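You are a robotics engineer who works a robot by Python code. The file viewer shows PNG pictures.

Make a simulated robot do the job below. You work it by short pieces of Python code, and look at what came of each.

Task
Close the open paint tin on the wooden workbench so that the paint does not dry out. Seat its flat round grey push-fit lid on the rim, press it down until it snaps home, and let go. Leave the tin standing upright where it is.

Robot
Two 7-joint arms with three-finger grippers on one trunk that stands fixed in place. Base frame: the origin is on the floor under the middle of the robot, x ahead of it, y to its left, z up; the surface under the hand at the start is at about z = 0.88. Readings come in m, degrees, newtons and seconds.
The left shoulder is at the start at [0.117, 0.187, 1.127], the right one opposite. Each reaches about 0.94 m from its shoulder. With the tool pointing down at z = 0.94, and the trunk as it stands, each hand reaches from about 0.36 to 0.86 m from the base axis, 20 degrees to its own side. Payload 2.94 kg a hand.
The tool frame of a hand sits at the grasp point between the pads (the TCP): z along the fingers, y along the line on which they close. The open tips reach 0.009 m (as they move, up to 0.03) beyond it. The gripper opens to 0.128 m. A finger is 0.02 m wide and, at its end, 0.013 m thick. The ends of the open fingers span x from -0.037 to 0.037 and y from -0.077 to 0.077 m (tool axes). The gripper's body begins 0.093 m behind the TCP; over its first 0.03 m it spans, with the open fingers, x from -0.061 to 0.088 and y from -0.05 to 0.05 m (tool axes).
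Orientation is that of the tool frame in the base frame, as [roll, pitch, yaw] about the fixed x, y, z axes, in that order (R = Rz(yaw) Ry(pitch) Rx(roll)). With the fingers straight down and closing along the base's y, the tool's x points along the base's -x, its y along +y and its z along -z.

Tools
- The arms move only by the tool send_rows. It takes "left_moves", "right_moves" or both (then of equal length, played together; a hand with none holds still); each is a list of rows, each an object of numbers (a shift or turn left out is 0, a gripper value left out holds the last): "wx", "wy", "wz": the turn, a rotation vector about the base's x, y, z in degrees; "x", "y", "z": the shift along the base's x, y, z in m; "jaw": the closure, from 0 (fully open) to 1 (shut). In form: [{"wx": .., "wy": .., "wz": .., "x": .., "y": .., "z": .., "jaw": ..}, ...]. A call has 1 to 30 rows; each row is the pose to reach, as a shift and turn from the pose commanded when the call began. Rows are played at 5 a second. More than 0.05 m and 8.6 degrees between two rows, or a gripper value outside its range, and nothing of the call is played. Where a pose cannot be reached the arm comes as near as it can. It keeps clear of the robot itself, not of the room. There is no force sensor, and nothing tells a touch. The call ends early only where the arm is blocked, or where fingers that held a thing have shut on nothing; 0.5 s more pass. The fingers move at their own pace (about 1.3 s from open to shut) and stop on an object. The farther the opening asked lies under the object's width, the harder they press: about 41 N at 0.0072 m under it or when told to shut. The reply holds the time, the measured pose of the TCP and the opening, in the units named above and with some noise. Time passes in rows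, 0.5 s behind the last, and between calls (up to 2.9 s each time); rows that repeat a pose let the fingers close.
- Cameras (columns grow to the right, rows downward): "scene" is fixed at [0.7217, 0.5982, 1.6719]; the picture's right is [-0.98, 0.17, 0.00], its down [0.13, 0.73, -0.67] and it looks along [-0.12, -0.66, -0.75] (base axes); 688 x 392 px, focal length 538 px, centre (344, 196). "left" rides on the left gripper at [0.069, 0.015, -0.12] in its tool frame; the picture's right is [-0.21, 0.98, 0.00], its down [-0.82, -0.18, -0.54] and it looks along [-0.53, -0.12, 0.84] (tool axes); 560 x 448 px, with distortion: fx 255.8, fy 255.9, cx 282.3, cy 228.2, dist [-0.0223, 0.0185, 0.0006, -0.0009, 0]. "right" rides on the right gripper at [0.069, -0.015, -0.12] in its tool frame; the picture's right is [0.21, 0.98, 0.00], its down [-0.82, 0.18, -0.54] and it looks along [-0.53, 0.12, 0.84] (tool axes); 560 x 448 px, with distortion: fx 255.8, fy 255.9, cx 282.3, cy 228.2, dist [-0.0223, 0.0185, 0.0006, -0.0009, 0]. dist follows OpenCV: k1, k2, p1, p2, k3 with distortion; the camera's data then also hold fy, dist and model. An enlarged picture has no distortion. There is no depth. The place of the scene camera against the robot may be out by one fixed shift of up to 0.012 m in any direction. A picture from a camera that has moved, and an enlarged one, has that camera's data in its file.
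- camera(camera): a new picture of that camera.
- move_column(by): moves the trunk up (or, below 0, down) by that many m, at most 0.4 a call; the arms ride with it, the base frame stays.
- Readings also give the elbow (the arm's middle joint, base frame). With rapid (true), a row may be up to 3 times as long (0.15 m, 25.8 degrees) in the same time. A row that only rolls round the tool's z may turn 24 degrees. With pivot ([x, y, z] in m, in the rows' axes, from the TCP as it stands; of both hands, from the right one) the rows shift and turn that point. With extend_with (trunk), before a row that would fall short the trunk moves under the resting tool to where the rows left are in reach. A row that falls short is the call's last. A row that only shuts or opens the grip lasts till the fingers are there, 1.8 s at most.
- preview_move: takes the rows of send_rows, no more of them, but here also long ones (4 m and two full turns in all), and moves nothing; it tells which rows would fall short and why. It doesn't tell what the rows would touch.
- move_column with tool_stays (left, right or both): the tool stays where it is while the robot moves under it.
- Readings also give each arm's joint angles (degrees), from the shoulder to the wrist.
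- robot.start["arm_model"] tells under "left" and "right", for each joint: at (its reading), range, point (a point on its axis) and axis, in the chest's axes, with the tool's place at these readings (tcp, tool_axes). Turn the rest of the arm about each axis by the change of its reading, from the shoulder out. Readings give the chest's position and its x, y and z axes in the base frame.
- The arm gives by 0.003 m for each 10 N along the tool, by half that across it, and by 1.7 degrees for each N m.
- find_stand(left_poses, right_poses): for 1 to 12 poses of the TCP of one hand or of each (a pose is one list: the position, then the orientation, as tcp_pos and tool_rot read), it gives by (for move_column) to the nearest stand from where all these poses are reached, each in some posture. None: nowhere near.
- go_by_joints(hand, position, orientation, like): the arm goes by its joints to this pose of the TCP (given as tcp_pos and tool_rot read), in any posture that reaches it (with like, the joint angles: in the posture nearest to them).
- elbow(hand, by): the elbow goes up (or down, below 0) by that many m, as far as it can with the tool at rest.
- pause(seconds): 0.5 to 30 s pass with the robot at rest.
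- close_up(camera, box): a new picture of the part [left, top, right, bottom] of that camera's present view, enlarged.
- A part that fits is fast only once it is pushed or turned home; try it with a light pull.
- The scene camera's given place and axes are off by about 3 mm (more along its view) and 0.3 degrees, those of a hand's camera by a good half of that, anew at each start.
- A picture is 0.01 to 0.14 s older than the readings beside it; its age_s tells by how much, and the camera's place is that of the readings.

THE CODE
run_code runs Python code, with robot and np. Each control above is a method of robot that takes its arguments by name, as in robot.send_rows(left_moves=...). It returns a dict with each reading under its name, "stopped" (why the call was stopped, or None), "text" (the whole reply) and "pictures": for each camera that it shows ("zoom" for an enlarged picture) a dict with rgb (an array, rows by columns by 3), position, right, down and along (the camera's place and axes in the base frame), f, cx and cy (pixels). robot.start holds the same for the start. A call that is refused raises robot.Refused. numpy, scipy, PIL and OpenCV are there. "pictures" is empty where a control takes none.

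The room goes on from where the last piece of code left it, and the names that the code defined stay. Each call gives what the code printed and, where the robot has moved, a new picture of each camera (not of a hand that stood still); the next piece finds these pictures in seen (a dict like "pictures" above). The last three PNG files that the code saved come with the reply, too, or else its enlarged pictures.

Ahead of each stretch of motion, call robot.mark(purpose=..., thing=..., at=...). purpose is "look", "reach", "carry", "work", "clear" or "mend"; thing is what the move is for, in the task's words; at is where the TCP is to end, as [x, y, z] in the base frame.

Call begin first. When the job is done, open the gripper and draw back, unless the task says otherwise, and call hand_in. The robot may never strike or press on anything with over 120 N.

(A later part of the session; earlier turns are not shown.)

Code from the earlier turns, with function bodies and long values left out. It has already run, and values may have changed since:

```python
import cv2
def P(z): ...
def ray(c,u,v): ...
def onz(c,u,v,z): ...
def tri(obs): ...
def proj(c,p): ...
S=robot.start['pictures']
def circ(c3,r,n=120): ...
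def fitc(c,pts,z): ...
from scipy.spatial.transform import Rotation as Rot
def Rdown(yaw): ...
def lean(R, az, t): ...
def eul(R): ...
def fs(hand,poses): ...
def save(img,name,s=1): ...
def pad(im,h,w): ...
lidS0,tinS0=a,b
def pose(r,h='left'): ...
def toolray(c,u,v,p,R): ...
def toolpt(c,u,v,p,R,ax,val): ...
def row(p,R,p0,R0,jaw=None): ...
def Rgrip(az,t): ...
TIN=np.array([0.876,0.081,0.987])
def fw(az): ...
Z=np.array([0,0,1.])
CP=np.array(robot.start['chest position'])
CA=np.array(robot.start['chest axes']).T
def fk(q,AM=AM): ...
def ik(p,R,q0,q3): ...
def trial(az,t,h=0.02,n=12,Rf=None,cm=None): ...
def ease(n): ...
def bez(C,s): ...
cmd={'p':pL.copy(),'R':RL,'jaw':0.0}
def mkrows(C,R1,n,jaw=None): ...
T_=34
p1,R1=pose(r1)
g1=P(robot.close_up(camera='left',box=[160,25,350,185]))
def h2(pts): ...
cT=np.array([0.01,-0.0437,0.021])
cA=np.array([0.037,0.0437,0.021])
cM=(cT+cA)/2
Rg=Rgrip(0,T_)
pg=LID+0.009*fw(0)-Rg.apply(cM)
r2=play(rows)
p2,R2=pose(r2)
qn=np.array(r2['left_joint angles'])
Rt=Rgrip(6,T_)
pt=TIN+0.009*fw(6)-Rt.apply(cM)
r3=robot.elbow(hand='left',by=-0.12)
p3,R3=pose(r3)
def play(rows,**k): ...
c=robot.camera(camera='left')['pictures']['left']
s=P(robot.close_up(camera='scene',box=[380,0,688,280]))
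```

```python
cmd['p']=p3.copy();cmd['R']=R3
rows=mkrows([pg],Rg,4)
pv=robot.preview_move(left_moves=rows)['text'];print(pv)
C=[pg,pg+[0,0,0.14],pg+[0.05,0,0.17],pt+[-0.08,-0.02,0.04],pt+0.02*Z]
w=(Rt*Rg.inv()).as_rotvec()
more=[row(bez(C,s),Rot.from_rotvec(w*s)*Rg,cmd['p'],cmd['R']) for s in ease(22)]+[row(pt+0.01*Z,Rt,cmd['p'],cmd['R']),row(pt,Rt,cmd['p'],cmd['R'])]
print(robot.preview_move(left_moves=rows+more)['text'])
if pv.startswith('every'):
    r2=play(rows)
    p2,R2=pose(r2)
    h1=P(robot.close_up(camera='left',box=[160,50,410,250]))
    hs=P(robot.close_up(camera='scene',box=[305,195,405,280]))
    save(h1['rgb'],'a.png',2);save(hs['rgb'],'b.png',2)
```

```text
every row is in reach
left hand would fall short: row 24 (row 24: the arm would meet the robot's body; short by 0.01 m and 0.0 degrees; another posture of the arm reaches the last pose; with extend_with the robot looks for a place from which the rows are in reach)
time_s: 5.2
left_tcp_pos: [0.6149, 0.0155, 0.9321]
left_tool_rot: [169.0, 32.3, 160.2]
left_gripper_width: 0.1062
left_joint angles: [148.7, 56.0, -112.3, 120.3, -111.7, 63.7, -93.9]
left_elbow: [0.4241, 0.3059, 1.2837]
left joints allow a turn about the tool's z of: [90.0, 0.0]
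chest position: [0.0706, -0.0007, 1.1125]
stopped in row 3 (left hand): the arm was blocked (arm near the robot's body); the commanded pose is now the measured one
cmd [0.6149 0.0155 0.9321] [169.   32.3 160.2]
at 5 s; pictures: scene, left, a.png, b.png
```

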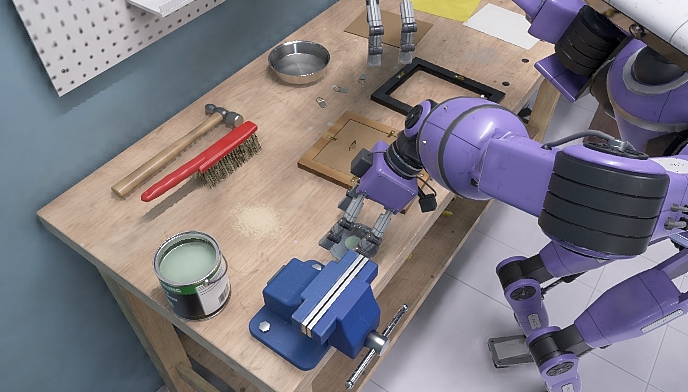

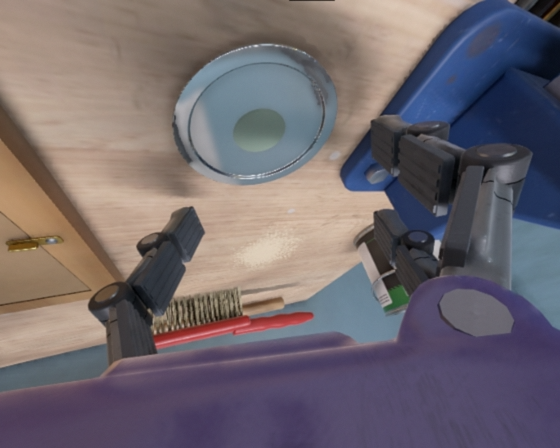

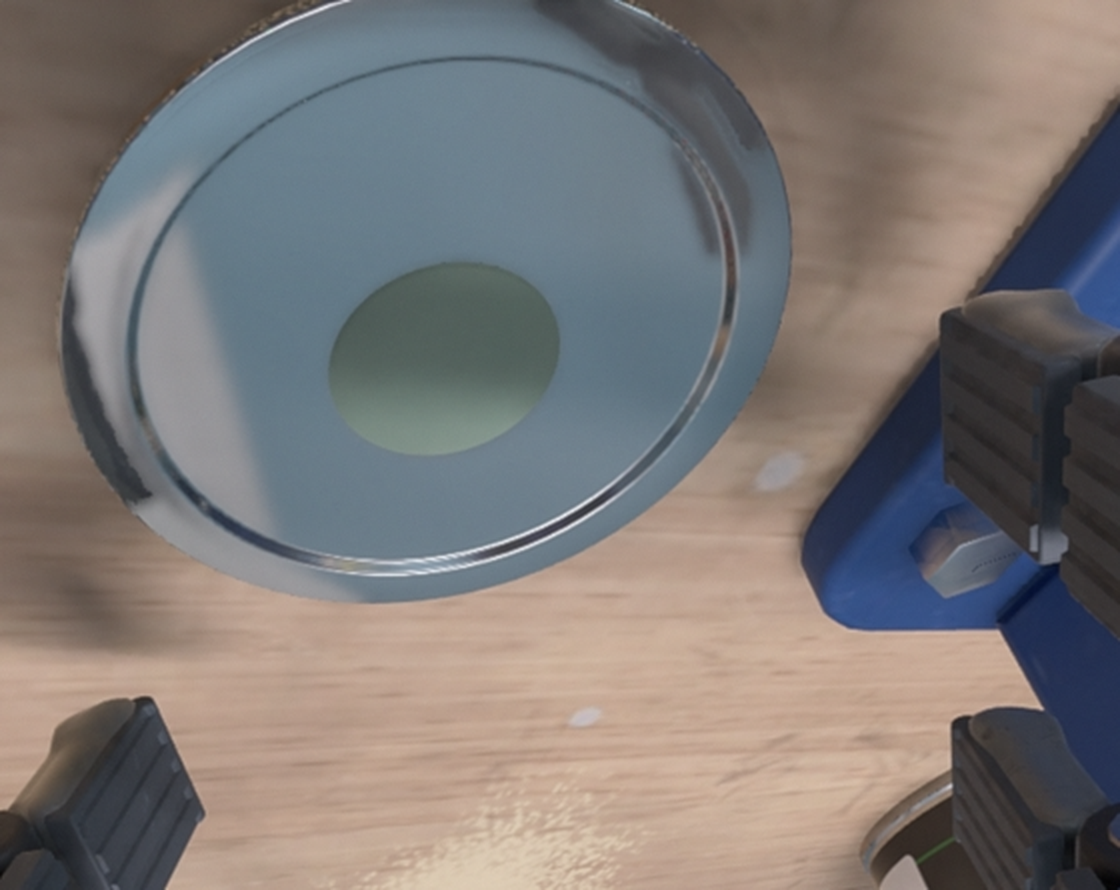

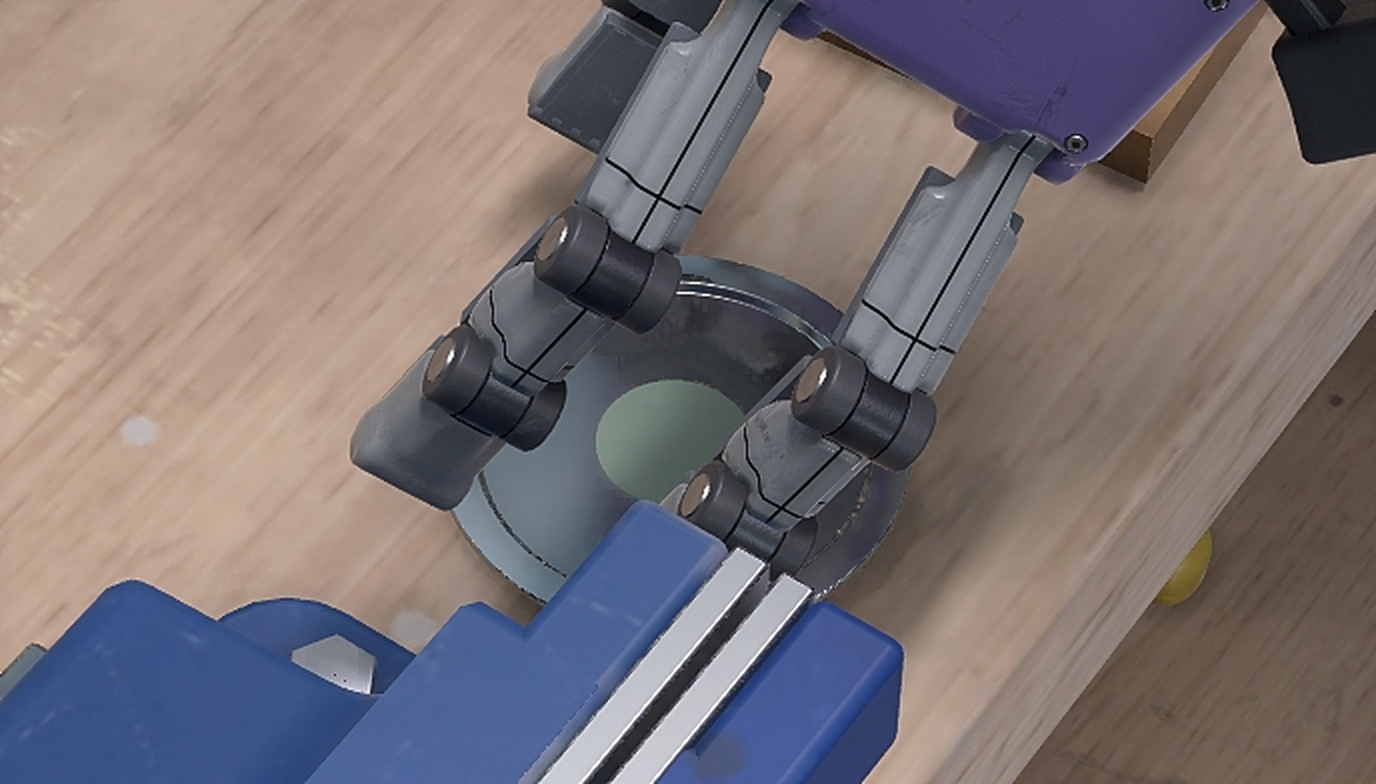

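```python
s=P(robot.close_up(camera='scene',box=[490,0,688,130]))
im=cv2.resize(np.array(s['rgb']),None,fx=2,fy=2,interpolation=cv2.INTER_CUBIC)
im=(255*(im/255.)**0.7).astype(np.uint8)
AMR=robot.start['arm_model']['right']
ptsR=fk(r2['right_joint angles'],AMR)[2];ptsL=fk(r2['left_joint angles'])[2]
print(ptsR.round(3),ptsL.round(3))
for i,uv in enumerate(proj(s,ptsR)):
    cv2.circle(im,tuple(int(2*x) for x in uv),5,(255,0,0),-1);cv2.putText(im,str(i+1),tuple(int(2*x) for x in uv),0,0.8,(255,255,0),2)
save(im,'a.png')
print(proj(S['scene'],ptsL).round(0))
s=P(robot.close_up(camera='scene',box=[560,90,688,260]))
save((255*(np.array(s['rgb'])/255.)**0.7),'b.png',2)
```

```text
[[ 0.088 -0.126  1.101]
 [ 0.12  -0.189  1.121]
 [ 0.177 -0.277  1.151]
 [ 0.329 -0.465  1.237]
 [ 0.402 -0.401  1.292]
 [ 0.512 -0.222  1.384]
 [ 0.512 -0.223  1.329]] [[0.088 0.125 1.101]
 [0.118 0.186 1.127]
 [0.205 0.23  1.177]
 [0.424 0.308 1.284]
 [0.463 0.213 1.241]
 [0.482 0.013 1.131]
 [0.513 0.013 1.085]]
[[705. 163.]
 [721. 183.]
 [701. 190.]
 [598. 203.]
 [511. 170.]
 [432. 130.]
 [410. 154.]]
at 5 s; pictures: a.png, b.png
```

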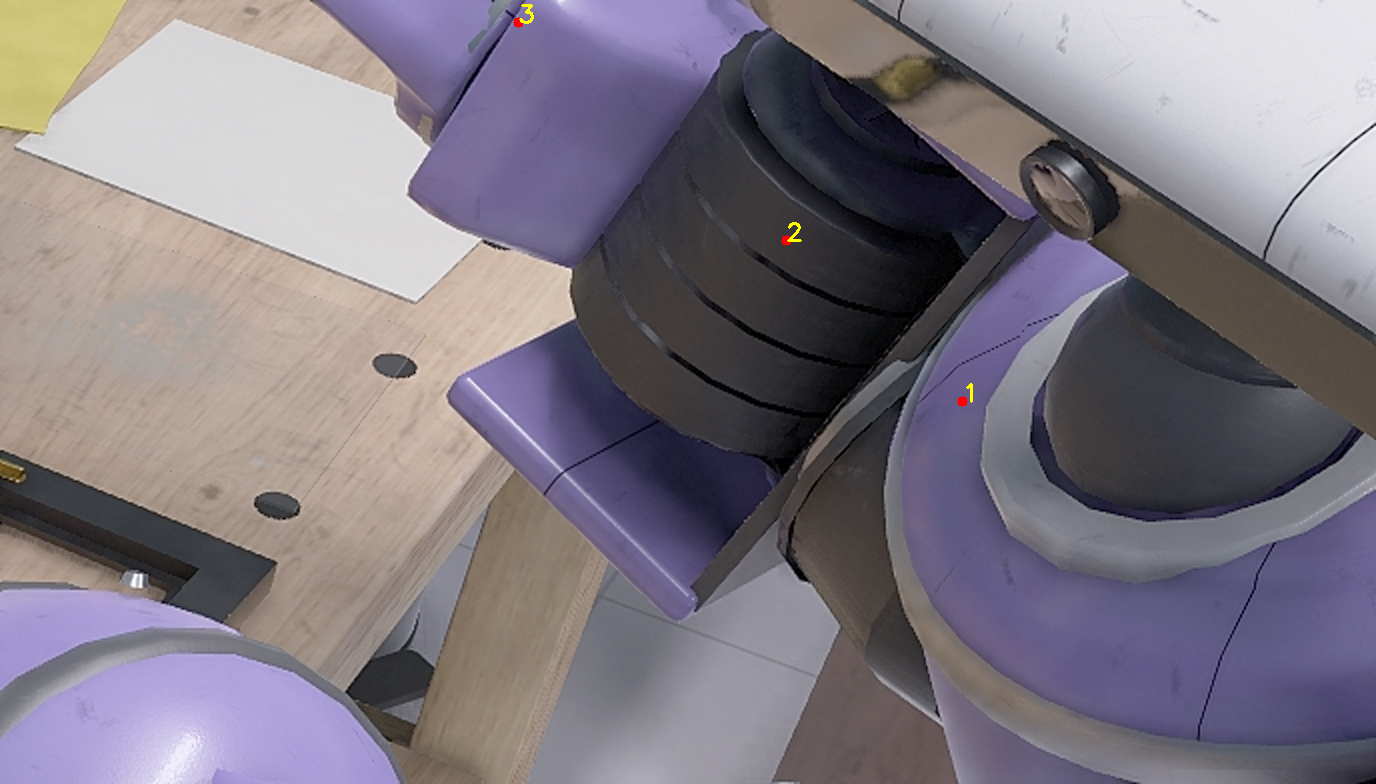

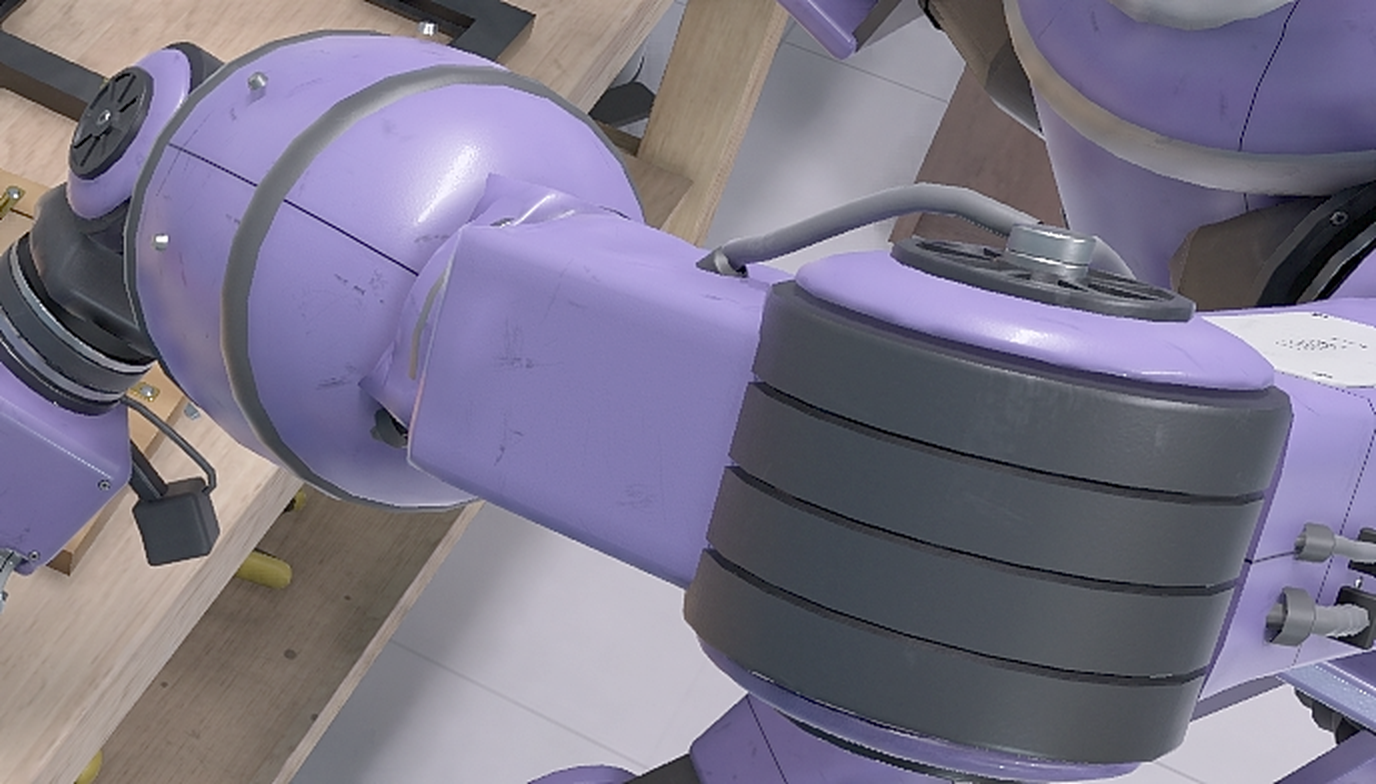

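```python
import re
qn=np.array(r2['left_joint angles'])
for d in ([0,0,-0.45],[0.35,0,0],[0.25,0.2,-0.1],[0.2,0,-0.25],[0,0.35,-0.3],[0.36,0.08,0.11]):
    d=np.array(d);rows=[dict(zip('xyz',map(float,d*s))) for s in np.arange(1,31)/30]
    tx=robot.preview_move(left_moves=rows)['text'];print(d,tx[:220])
    m=re.search(r'row (\d+)',tx)
    if m:
        k=int(m.group(1))
        for q3 in (-146,-130,-110):
            q,c=ik(cmd['p']+d*k/30,cmd['R'],qn,q3);print('   ',q.round(0),round(c,5))
```

```text
[ 0.    0.   -0.45] left hand would fall short: row 12, 14, 15, 16, 17, 18, 19, 20, 21, 22, 23, 24, 25, 26, 27, 28, 29, 30 (row 12: the arm would meet the robot's body; short by 0.007 m and 0.0 degrees; another posture of the arm reaches th
    [ 149.   28. -146.  113. -137.   40.  -51.] 0.0
    [ 138.   40. -130.  113. -135.   53.  -69.] 0.0
    [ 123.   49. -110.  114. -137.   65.  -84.] 0.0
[0.35 0.   0.  ] left hand would fall short: row 20, 23, 24, 25, 26, 27, 28, 29, 30 (row 20: the arm would meet the robot's body; short by 0.012 m and 0.0 degrees; no clear posture reaches the last pose from here; with extend_with the ro
    [ 152.   30. -146.   66.  -57.   32. -144.] 0.0
    [ 147.   36. -130.   66.  -76.   41. -137.] 0.0
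    [ 138.   41. -110.   66.  -93.   52. -136.] 0.0
[ 0.25  0.2  -0.1 ] left hand would fall short: row 23, 24, 25, 26, 27, 28, 29, 30 (row 23: the arm would meet the robot's body; short by 0.01 m and 0.0 degrees; another posture of the arm reaches the last pose; with extend_with the robot l
    [ 148.   49. -146.   84.  -90.   23. -126.] 0.0
    [ 141.   57. -130.   85.  -99.   34. -128.] 0.0
    [ 129.   62. -110.   85. -107.   45. -132.] 0.0
[ 0.2   0.   -0.25] left hand would fall short: row 18, 19, 20, 21, 22, 23, 24, 25, 26, 27, 28, 29, 30 (row 18: the arm would meet the robot's body; short by 0.011 m and 0.0 degrees; another posture of the arm reaches the last pose; with ex
    [ 147.   29. -146.   91. -114.   28.  -82.] 0.0
    [ 139.   39. -130.   92. -117.   40.  -93.] 0.0
    [ 126.   46. -110.   92. -123.   53. -103.] 0.0
[ 0.    0.35 -0.3 ] left hand would fall short: row 15, 16, 17, 18, 19, 20, 21, 22, 23, 24, 25, 26, 27, 28, 29, 30 (row 15: the arm would meet the robot's body; short by 0.014 m and 0.0 degrees; another posture of the arm reaches the last p
    [ 146.   64. -146.  123. -148.   41.  -75.] 0.0
    [ 135.   73. -130.  123. -143.   48.  -89.] 0.0
    [ 119.   78. -110.  124. -141.   55. -101.] 0.0
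[0.36 0.08 0.11] left hand would fall short: row 23, 25, 26, 27, 28, 29, 30 (row 23: the arm would meet the robot's body; short by 0.006 m and 0.0 degrees; no clear posture reaches the last pose from here; it does with the tool turned by
    [ 153.   34. -146.   52.  -42.   42. -166.] 0.0
    [ 148.   39. -130.   53.  -61.   47. -159.] 0.0
    [ 141.   43. -110.   53.  -80.   56. -156.] 0.0
at 5 s; pictures: scene
```

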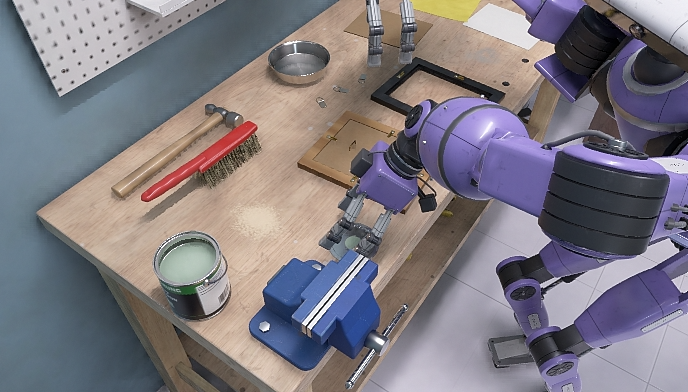

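```python
robot.mark(purpose='reach',thing='lid',at=[float(x) for x in pg])
r4=robot.move_column(by=-0.13,tool_stays='left');print(r4['text'])
def setchest(r):
    global CP,CA
    CP=np.array(r['chest position']);CA=np.array(r['chest axes']).T
setchest(r4)
qn=np.array(r4['left_joint angles'])
for tgt,Rr in ((pg,Rg),(pg+0.13*Z,Rg),(pt,Rt)):
    for q3 in (-120,-100,-80,-60):
        q,c=ik(tgt,Rr,qn,q3);print(q.round(0),fk(q)[2][3].round(3))
rows=mkrows([pg],Rg,4)
more=[row(bez(C,s),Rot.from_rotvec(w*s)*Rg,cmd['p'],cmd['R']) for s in ease(22)]+[row(pt+0.01*Z,Rt,cmd['p'],cmd['R']),row(pt,Rt,cmd['p'],cmd['R'])]
print(robot.preview_move(left_moves=rows+more)['text'])
```

```text
time_s: 7.9
left_tcp_pos: [0.6149, 0.0156, 0.9325]
left_tool_rot: [169.0, 32.4, 160.2]
left_gripper_width: 0.1062
left_joint angles: [166.3, 63.0, -104.4, 121.1, -95.0, 73.7, -104.5]
left_elbow: [0.4114, 0.3343, 1.201]
right_tcp_pos: [0.5278, -0.2221, 0.9912]
right_tool_rot: [179.9, -2.7, 179.9]
right_gripper_width: 0.128
right_joint angles: [132.3, 86.4, -55.3, 108.9, -64.0, 114.9, -119.0]
right_elbow: [0.3643, -0.4729, 1.0795]
trunk travel left (down, up): [-0.186, 0.361]
chest position: [0.1008, -0.0008, 0.9858]
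chest axes: [[0.7618, 0.0, -0.6479], [0.0, 1.0, 0.0], [0.6479, 0.0, 0.7618]]
the right hand was carried 0.016 m aside
[ 170.   61. -113.  122.  -97.   67. -102.] [0.407 0.325 1.215]
[ 160.   63. -100.  122. -100.   76. -103.] [0.428 0.34  1.174]
[ 143.   63.  -80.  122. -104.   89. -106.] [0.456 0.35  1.107]
[ 127.   59.  -60.  122. -111.  102. -110.] [0.478 0.343 1.031]
[ 170.   64.  -95.  111.  -85.   83. -117.] [0.395 0.34  1.218]
[ 170.   64.  -95.  111.  -85.   83. -116.] [0.395 0.339 1.219]
[ 159.   64.  -80.  112.  -90.   93. -116.] [0.425 0.341 1.179]
[ 144.   59.  -60.  111.  -97.  106. -117.] [0.462 0.329 1.118]
[ 162.   42. -120.   50.  -69.   65. -155.] [0.462 0.216 1.183]
[ 155.   45. -100.   50.  -86.   73. -154.] [0.476 0.233 1.151]
[ 147.   45.  -80.   50. -102.   81. -154.] [0.49  0.239 1.116]
[ 139.   42.  -60.   50. -118.   89. -157.] [0.502 0.232 1.079]
left hand would fall short: row 24 (row 24: the arm would meet the robot's body; short by 0.007 m and 0.0 degrees; the last pose is in reach with the trunk moved by 0.05 m; with extend_with the robot looks for a place from which the rows are in reach)
at 8 s; pictures: scene, right
```

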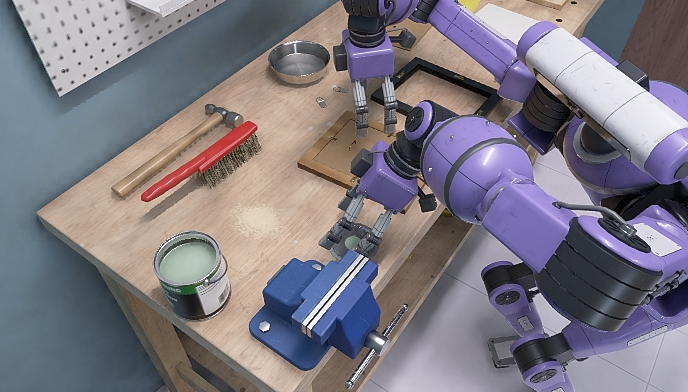

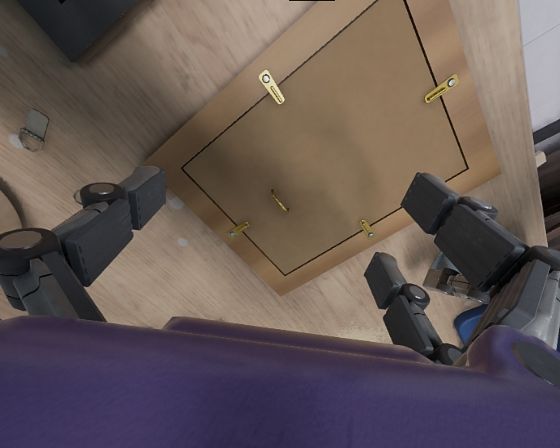

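```python
r2=play(rows)
p2,R2=pose(r2)
h1=P(robot.close_up(camera='left',box=[160,50,410,250]))
hs=P(robot.close_up(camera='scene',box=[305,195,405,280]))
save(h1['rgb'],'a.png',2);save(hs['rgb'],'b.png',2)
hr=P(robot.close_up(camera='right',box=[405,245,495,320]));save(hr['rgb'],'c.png',2)
for C in ([pg,pg+[0.0,0,0.05],pg+[0.10,-0.02,0.14],pt+[-0.10,-0.04,0.03],pt+0.02*Z],[pg,pg+[0.02,0,0.05],pg+[0.12,-0.03,0.12],pt+[-0.10,-0.06,0.03],pt+0.015*Z]):
  for n in (14,18,22):
    more=[row(bez(C,s),Rot.from_rotvec(w*s)*Rg,cmd['p'],cmd['R']) for s in ease(n)]+[row(pt+0.01*Z,Rt,cmd['p'],cmd['R']),row(pt,Rt,cmd['p'],cmd['R'])]
    print(n,robot.preview_move(left_moves=more)['text'])
```

```text
time_s: 8.9
left_tcp_pos: [0.618, 0.012, 0.9106]
left_tool_rot: [169.2, 32.2, 159.9]
left_gripper_width: 0.1062
left_joint angles: [165.0, 62.4, -105.7, 122.0, -97.5, 72.1, -102.8]
left_elbow: [0.4174, 0.334, 1.1939]
left joints allow a turn about the tool's z of: [70.0, -70.0]
chest position: [0.1001, -0.0005, 0.983]
cmd [0.6169 0.0141 0.9092] [168.74  32.3  159.56]
14 every row is in reach
18 left hand would fall short: row 17 (row 17: the arm would meet the robot's body; short by 0.01 m and 0.0 degrees; the last pose is in reach with the trunk moved by -0.05 m; with extend_with the robot looks for a place from which the rows are in reach)
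22 left hand would fall short: row 20 (row 20: the arm would meet the robot's body; short by 0.01 m and 0.0 degrees; the last pose is in reach with the trunk moved by -0.05 m; with extend_with the robot looks for a place from which the rows are in reach)
14 left hand would fall short: row 13 (row 13: the arm would meet the robot's body; short by 0.009 m and 0.0 degrees; the last pose is in reach with the trunk moved by -0.05 m; with extend_with the robot looks for a place from which the rows are in reach)
18 left hand would fall short: row 16 (row 16: the arm would meet the robot's body; short by 0.009 m and 0.0 degrees; the last pose is in reach with the trunk moved by -0.05 m; with extend_with the robot looks for a place from which the rows are in reach)
22 every row is in reach
at 9 s; pictures: scene, left, a.png, b.png, c.png
```

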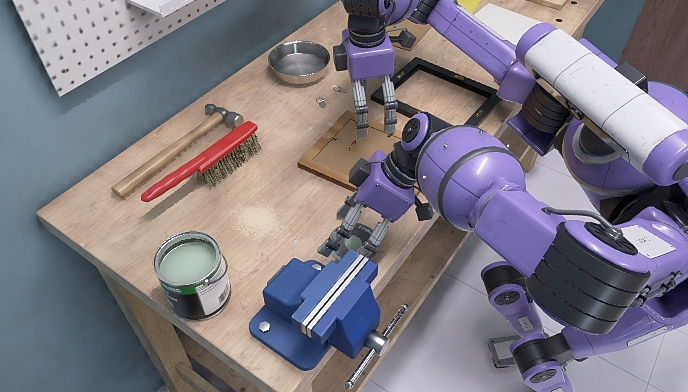

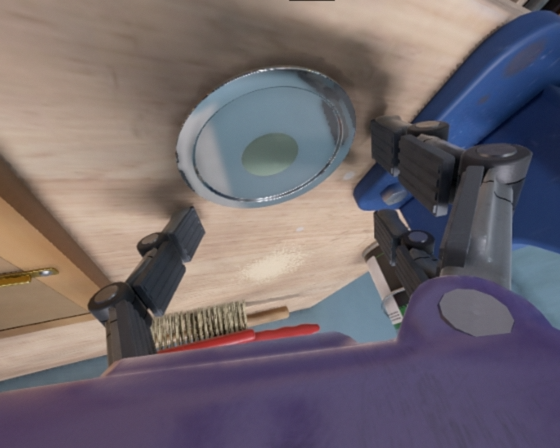

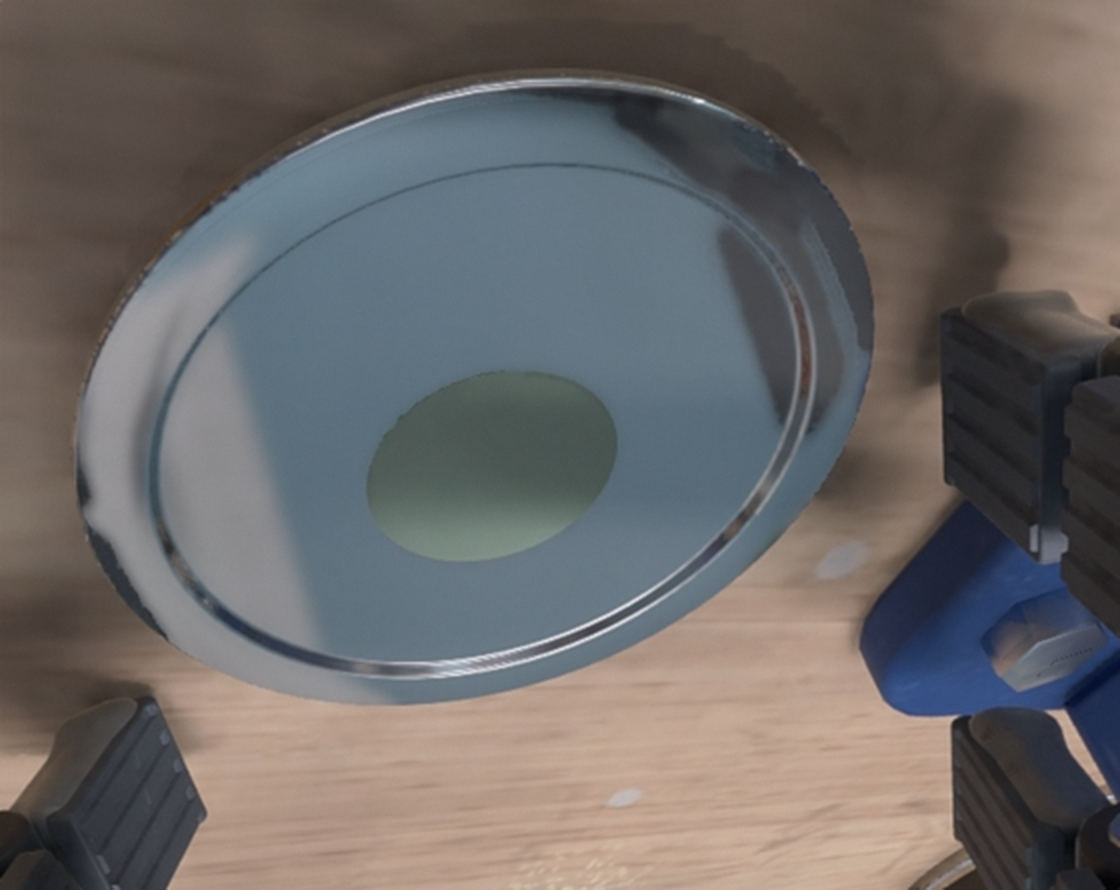

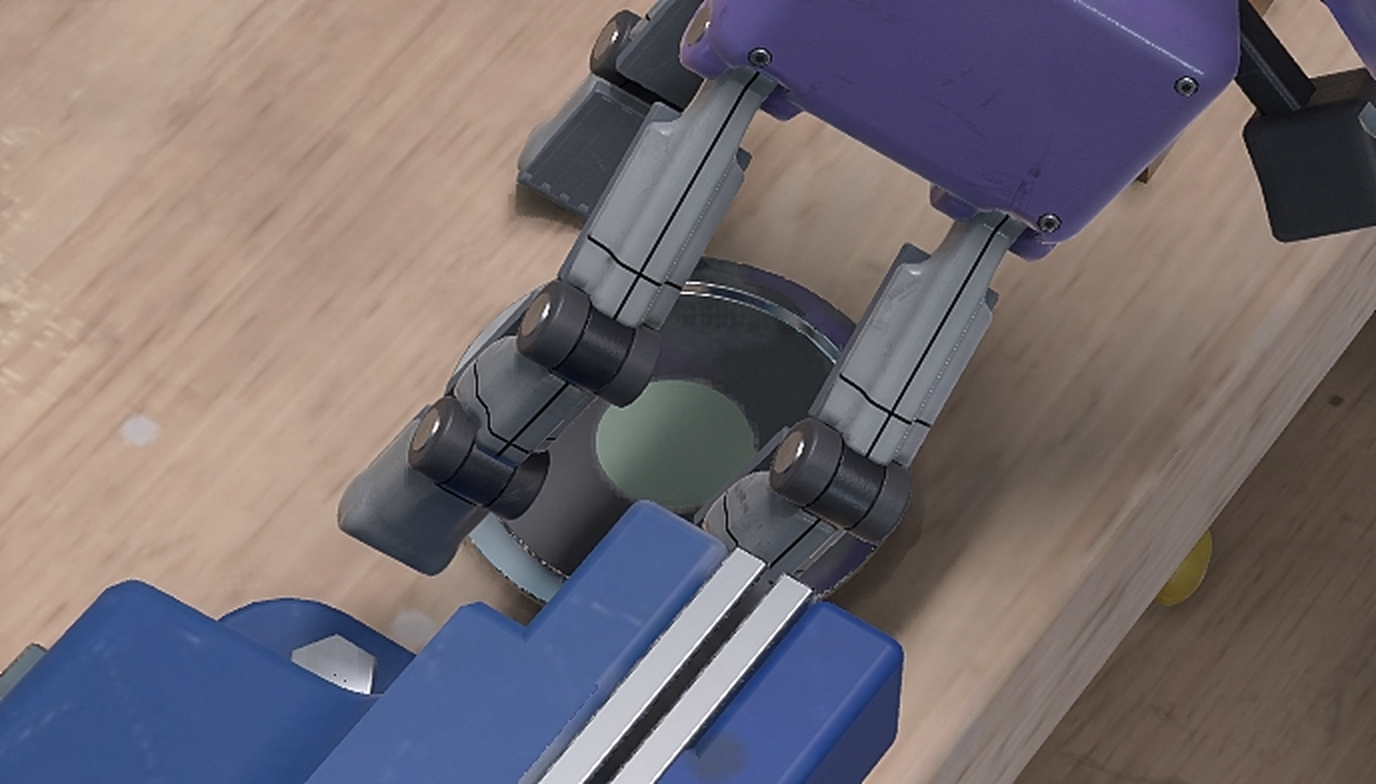

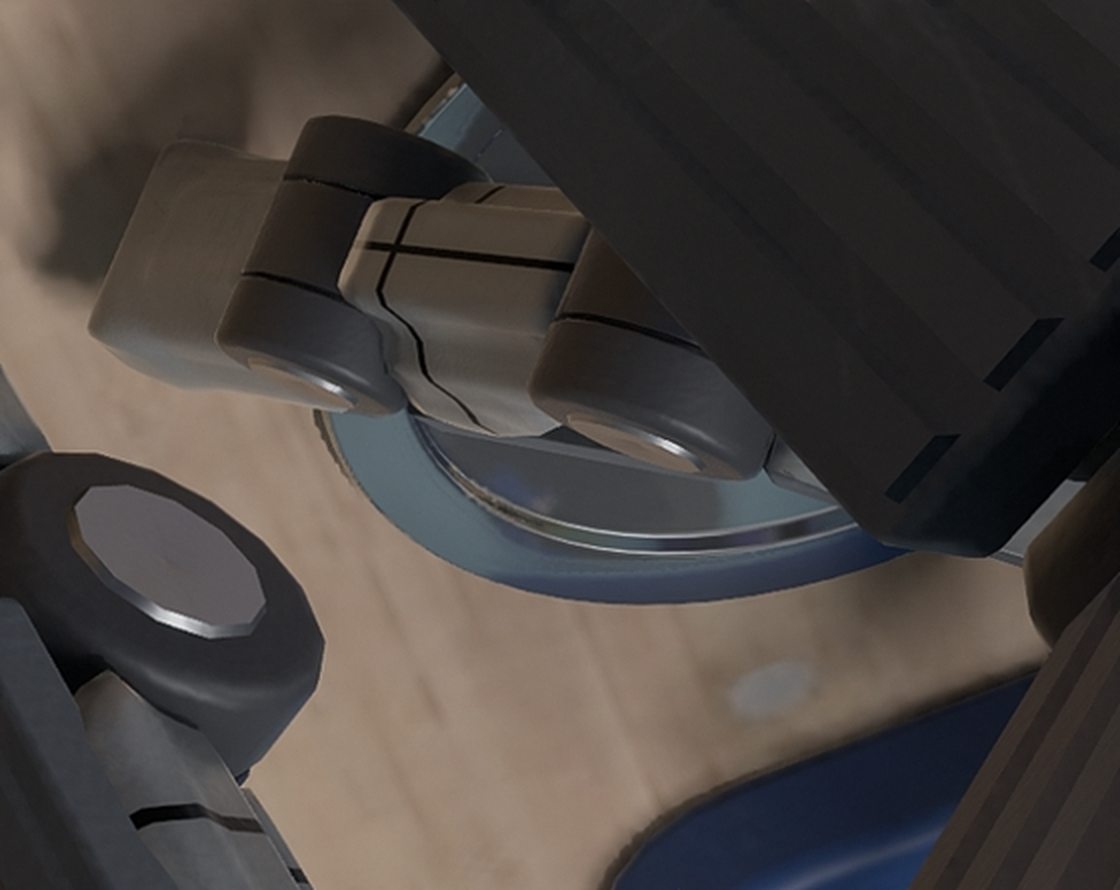

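```python
out2=h2([(874,310),(855,430),(800,520),(700,607),(550,675),(380,704),(250,687),(170,642),(76,450)])
for z in (0.880,0.882,0.884,0.886):
    print(z,fitc(h1,out2,z),'white',onz(h1,421,280,z).round(4))
print('white',tri([(h1,421,280),(hr,386,345)]),tri([(h1,421,280),(g1,492,342)]))
print('cam',h1['position'],(p2+R2.apply([0.069,0.015,-0.12])).round(4))
for n,c in (('T now',[0.01,-0.053,0.0164]),('A now',[0.037,0.053,0.0164]),('T end',cT),('A end',cA)):
    print(n,(p2+R2.apply(c)).round(4),proj(h1,p2+R2.apply(c))*2,proj(hr,p2+R2.apply(c))*2)
print('thumb -x corner',tri([(h1,103,408),(hs,258,88)]),(p2+R2.apply([-0.01,-0.053,0.0164])).round(4))
```

```text
0.88 (array([0.6042, 0.0215, 0.0489]), np.float64(0.0012)) white [0.6582 0.0564 0.88  ]
0.882 (array([0.602 , 0.0221, 0.0479]), np.float64(0.0011)) white [0.6548 0.0562 0.882 ]
0.884 (array([0.5998, 0.0226, 0.0469]), np.float64(0.0011)) white [0.6515 0.0561 0.884 ]
0.886 (array([0.5976, 0.0232, 0.0458]), np.float64(0.0011)) white [0.6482 0.0559 0.886 ]
white (array([0.65795169, 0.05644537, 0.88037326]), [0.0002, 0.0002]) (array([0.6598014 , 0.05588187, 0.8790552 ]), [0.0006, 0.0006])
cam [0.498  0.0484 0.9763] [0.5001 0.0469 0.976 ]
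T now [ 0.6062 -0.0359  0.8832] [[152.3257852  705.14889315]] [[248.23302076 200.30717522]]
A now [0.6106 0.0734 0.8857] [[925.10439422 327.63049224]] [[1219.68050471  423.44743347]]
T end [ 0.6111 -0.027   0.8809] [[223.91158398 677.11440051]] [[294.50169558 238.3258989 ]]
A end [0.6109 0.0645 0.8804] [[834.82572065 337.82758414]] [[1102.18270136  377.11211023]]
thumb -x corner (array([ 0.62292426, -0.04317725,  0.89306987]), [0.0012, 0.0012]) [ 0.6221 -0.0417  0.8939]
at 9 s; pictures: none, as the robot has not moved
```

```python
d=dict(x=-0.0005,y=0.0015,z=-0.002)
r5=play([dict(d,jaw=0.25),dict(d,jaw=0.35)])
p5,R5=pose(r5)
h1=P(robot.close_up(camera='left',box=[160,50,410,250]));print(h1['position'])
ha=P(robot.close_up(camera='left',box=[180,175,240,225]))
hb=P(robot.close_up(camera='left',box=[325,100,385,150]))
hr=P(robot.close_up(camera='right',box=[405,245,495,320]))
hs=P(robot.close_up(camera='scene',box=[315,200,385,265]))
save(h1['rgb'],'a.png',2)
save(np.vstack([np.hstack([pad(ha['rgb'],448,560),pad(hb['rgb'],448,688)]),np.hstack([pad(hr['rgb'],448,560),pad(hs['rgb'],448,688)])]),'f.png')
```

```text
time_s: 9.8
left_tcp_pos: [0.6132, 0.0125, 0.9131]
left_tool_rot: [169.8, 32.5, 159.9]
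left_gripper_width: 0.0932
left_joint angles: [163.6, 63.1, -103.6, 122.5, -98.0, 73.0, -102.8]
left_elbow: [0.4197, 0.3359, 1.1863]
left joints allow a turn about the tool's z of: [70.0, -60.0]
chest position: [0.0994, -0.0004, 0.9848]
cmd [0.6164 0.0156 0.9072] [168.74  32.3  159.56]
[0.496  0.0486 0.9782]
at 10 s; pictures: scene, left, a.png, f.png
```

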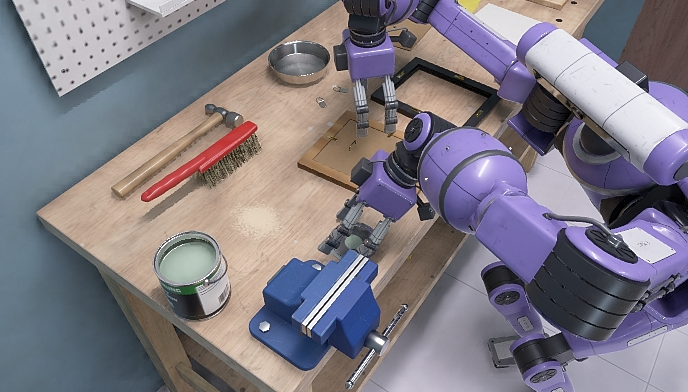

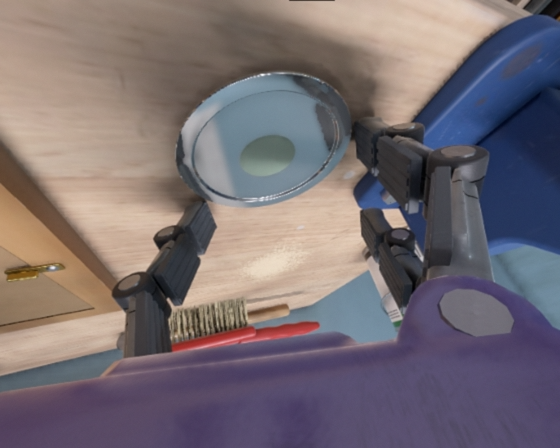

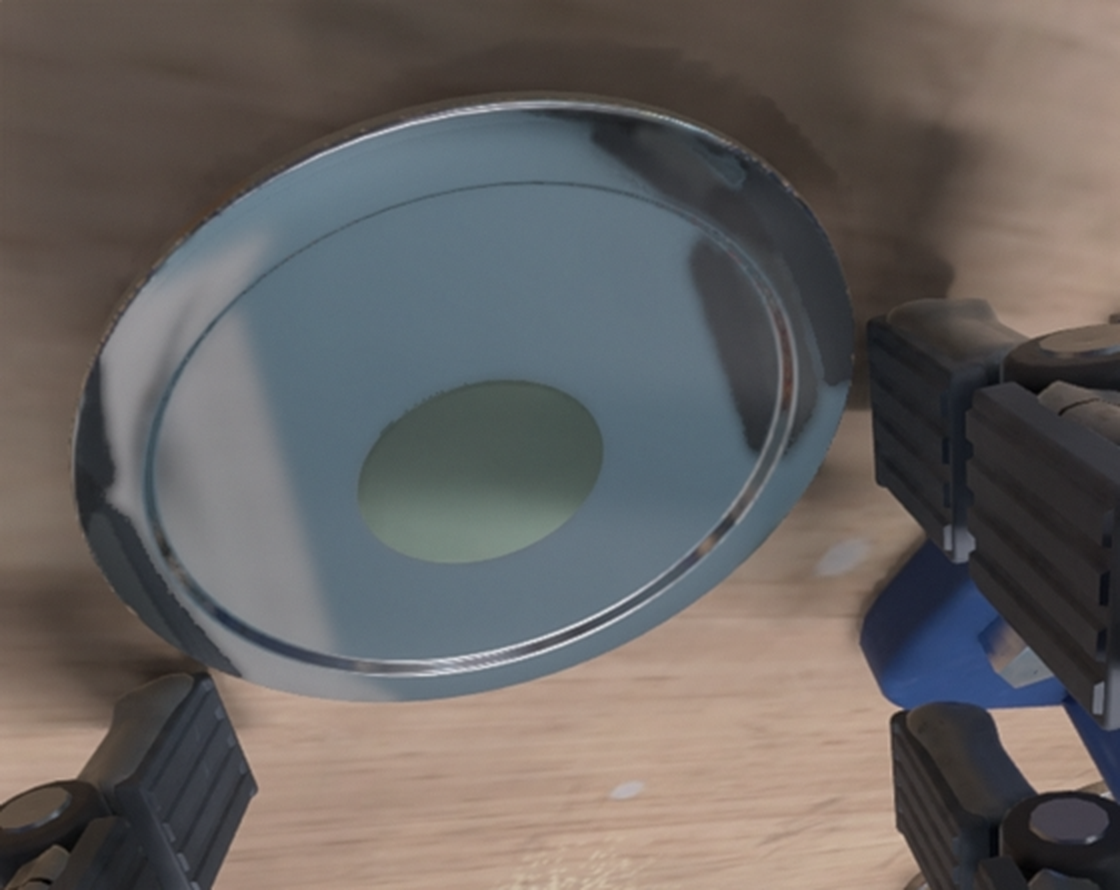

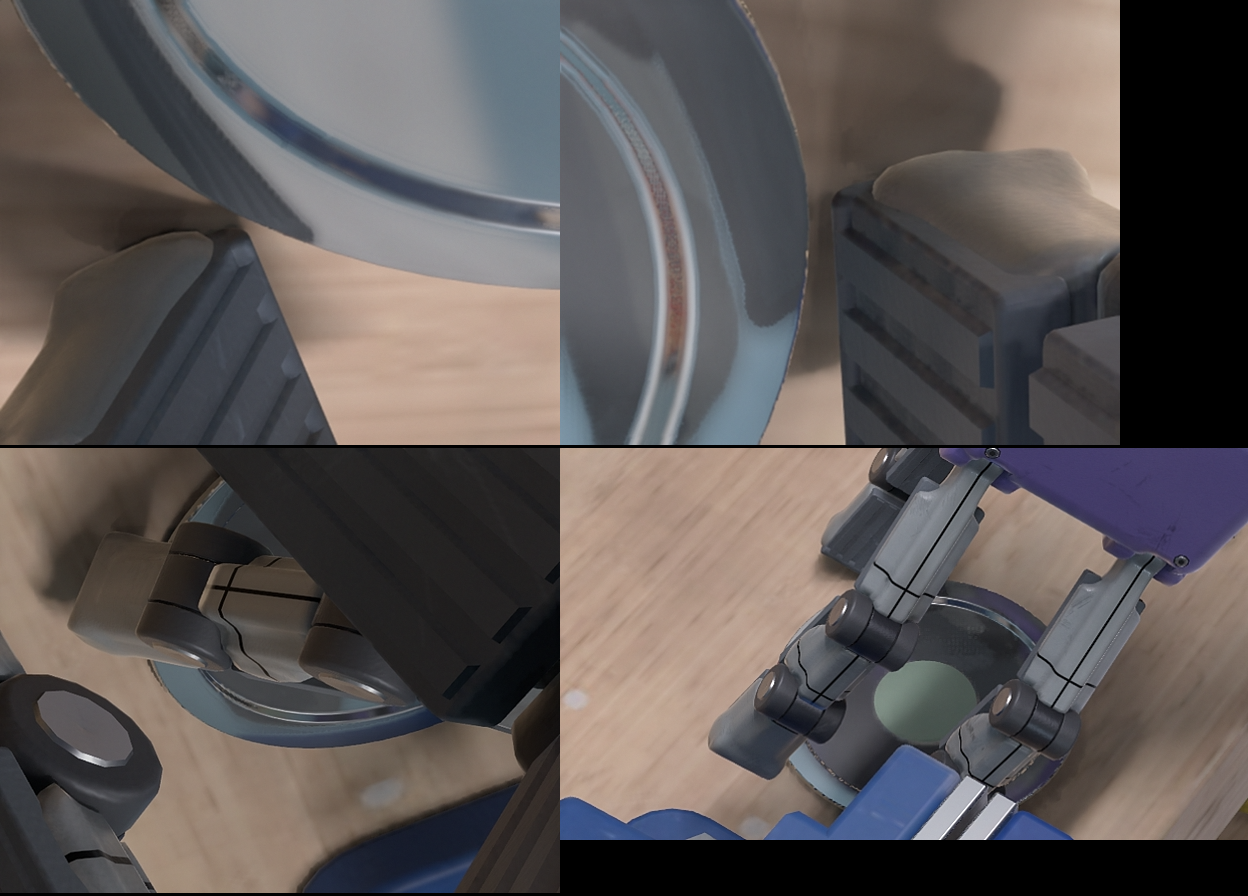

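```python
out3=h2([(854,330),(835,440),(780,530),(690,607),(550,672),(380,701),(250,682),(130,612),(71,460)])
for z in (0.882,0.883,0.884,0.885):
    print(z,fitc(h1,out3,z),'white',onz(h1,421,278,z-0.003).round(4))
for n,c,uv,x,y in (('T',ha,(246,229),0.01,-0.0466),('A',hb,(272,196),0.037,0.0466)):
    for ax,v in ((0,x),(1,y)):
        t=toolpt(c,*uv,p5,R5,ax,v);print(n,t,(p5+R5.apply(t)).round(4))
print('thumb -x corner',tri([(h1,129,395),(hs,261,103)]),(p5+R5.apply([-0.01,-0.0466,0.0198])).round(4))
print('white LS',tri([(h1,421,278),(lidS0,139,343)]),'white2 LS',tri([(h1,313,395),(hs,15,251)]),'white LR',tri([(h1,421,278),(hr,386,345)]))
k=P(robot.close_up(camera='right',box=[412,250,452,285]))
im=cv2.resize((255*(np.array(k['rgb'])/255.)**0.6).astype(np.uint8),None,fx=2,fy=2,interpolation=cv2.INTER_CUBIC)
def dot(im,c,p,col=(255,0,0),s=2,r=3):
    for uv in proj(c,p): cv2.circle(im,tuple(int(round(s*(x+0.5)-0.5)) for x in uv),r,col,-1)
dot(im,k,p5+R5.apply([[x,y,0.0198] for x in (-.01,.01) for y in (-0.0466,-0.0596)]))
dot(im,k,circ([0.6005,0.022,0.8835],0.0467),(0,255,0),r=2)
save(im,'a.png')
```

```text
0.882 (array([0.6019, 0.0191, 0.0479]), np.float64(0.0007)) white [0.6599 0.0557 0.879 ]
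0.883 (array([0.6008, 0.0194, 0.0474]), np.float64(0.0007)) white [0.6583 0.0556 0.88  ]
0.884 (array([0.5997, 0.0197, 0.0469]), np.float64(0.0007)) white [0.6566 0.0555 0.881 ]
0.885 (array([0.5986, 0.02  , 0.0464]), np.float64(0.0007)) white [0.6549 0.0554 0.882 ]
T [ 0.01   -0.0447  0.0199] [ 0.6052 -0.0277  0.8845]
T [ 0.0081 -0.0466  0.0244] [ 0.6088 -0.0301  0.8815]
A [0.037  0.0457 0.017 ] [0.6047 0.0667 0.8859]
A [0.0361 0.0466 0.0211] [0.608  0.0672 0.8831]
thumb -x corner (array([ 0.62422128, -0.03644908,  0.89318784]), [0.0008, 0.0008]) [ 0.6206 -0.0353  0.8951]
white LS (array([0.65875458, 0.05461085, 0.88059819]), [0.0013, 0.0013]) white2 LS (array([ 0.70559687, -0.00217429,  0.88031019]), [0.0011, 0.0011]) white LR (array([0.65691558, 0.05547771, 0.88061701]), [0.0002, 0.0002])
at 10 s; pictures: a.png
```

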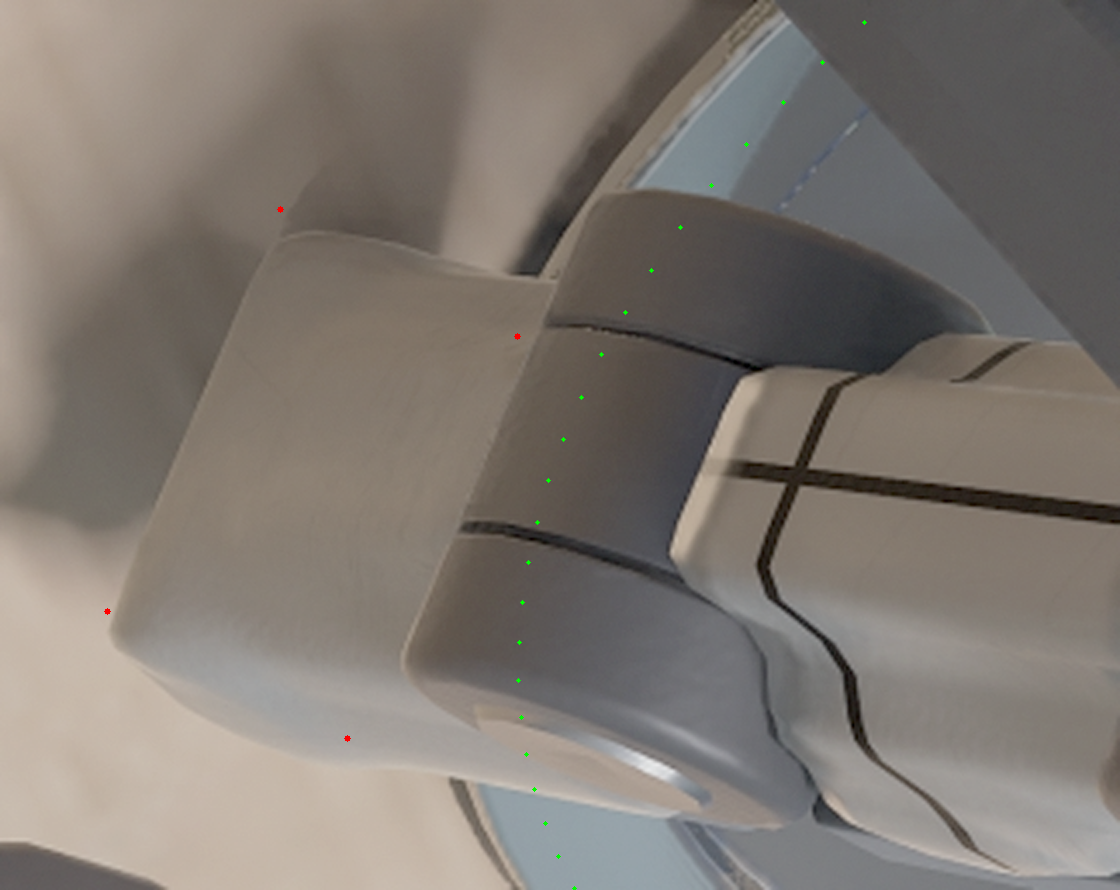

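```python
r6=play([dict(z=0.0045,y=-0.001,wx=-0.8,jaw=0.35)])
p6,R6=pose(r6)
def views():
    global h1,ha,hb,hr,hs
    h1=P(robot.close_up(camera='left',box=[160,50,410,250]));print(h1['position'])
    ha=P(robot.close_up(camera='left',box=[180,175,240,225]))
    hb=P(robot.close_up(camera='left',box=[325,100,385,150]))
    hr=P(robot.close_up(camera='right',box=[405,245,495,320]))
    hs=P(robot.close_up(camera='scene',box=[315,200,385,265]))
    save(h1['rgb'],'a.png',2)
    save(np.vstack([np.hstack([pad(ha['rgb'],448,560),pad(hb['rgb'],448,688)]),np.hstack([pad(hr['rgb'],448,560),pad(hs['rgb'],448,688)])]),'f.png')
views()
```

```text
time_s: 10.5
left_tcp_pos: [0.6161, 0.0147, 0.9123]
left_tool_rot: [169.8, 32.5, 160.0]
left_gripper_width: 0.0932
left_joint angles: [161.9, 63.5, -101.7, 122.3, -98.5, 74.2, -103.3]
left_elbow: [0.4252, 0.3417, 1.1787]
left joints allow a turn about the tool's z of: [70.0, -20.0]
chest position: [0.0998, -0.0002, 0.985]
cmd [0.6164 0.0146 0.9117] [169.63  32.57 160.04]
[0.4986 0.0495 0.9784]
at 10 s; pictures: scene, a.png, f.png
```

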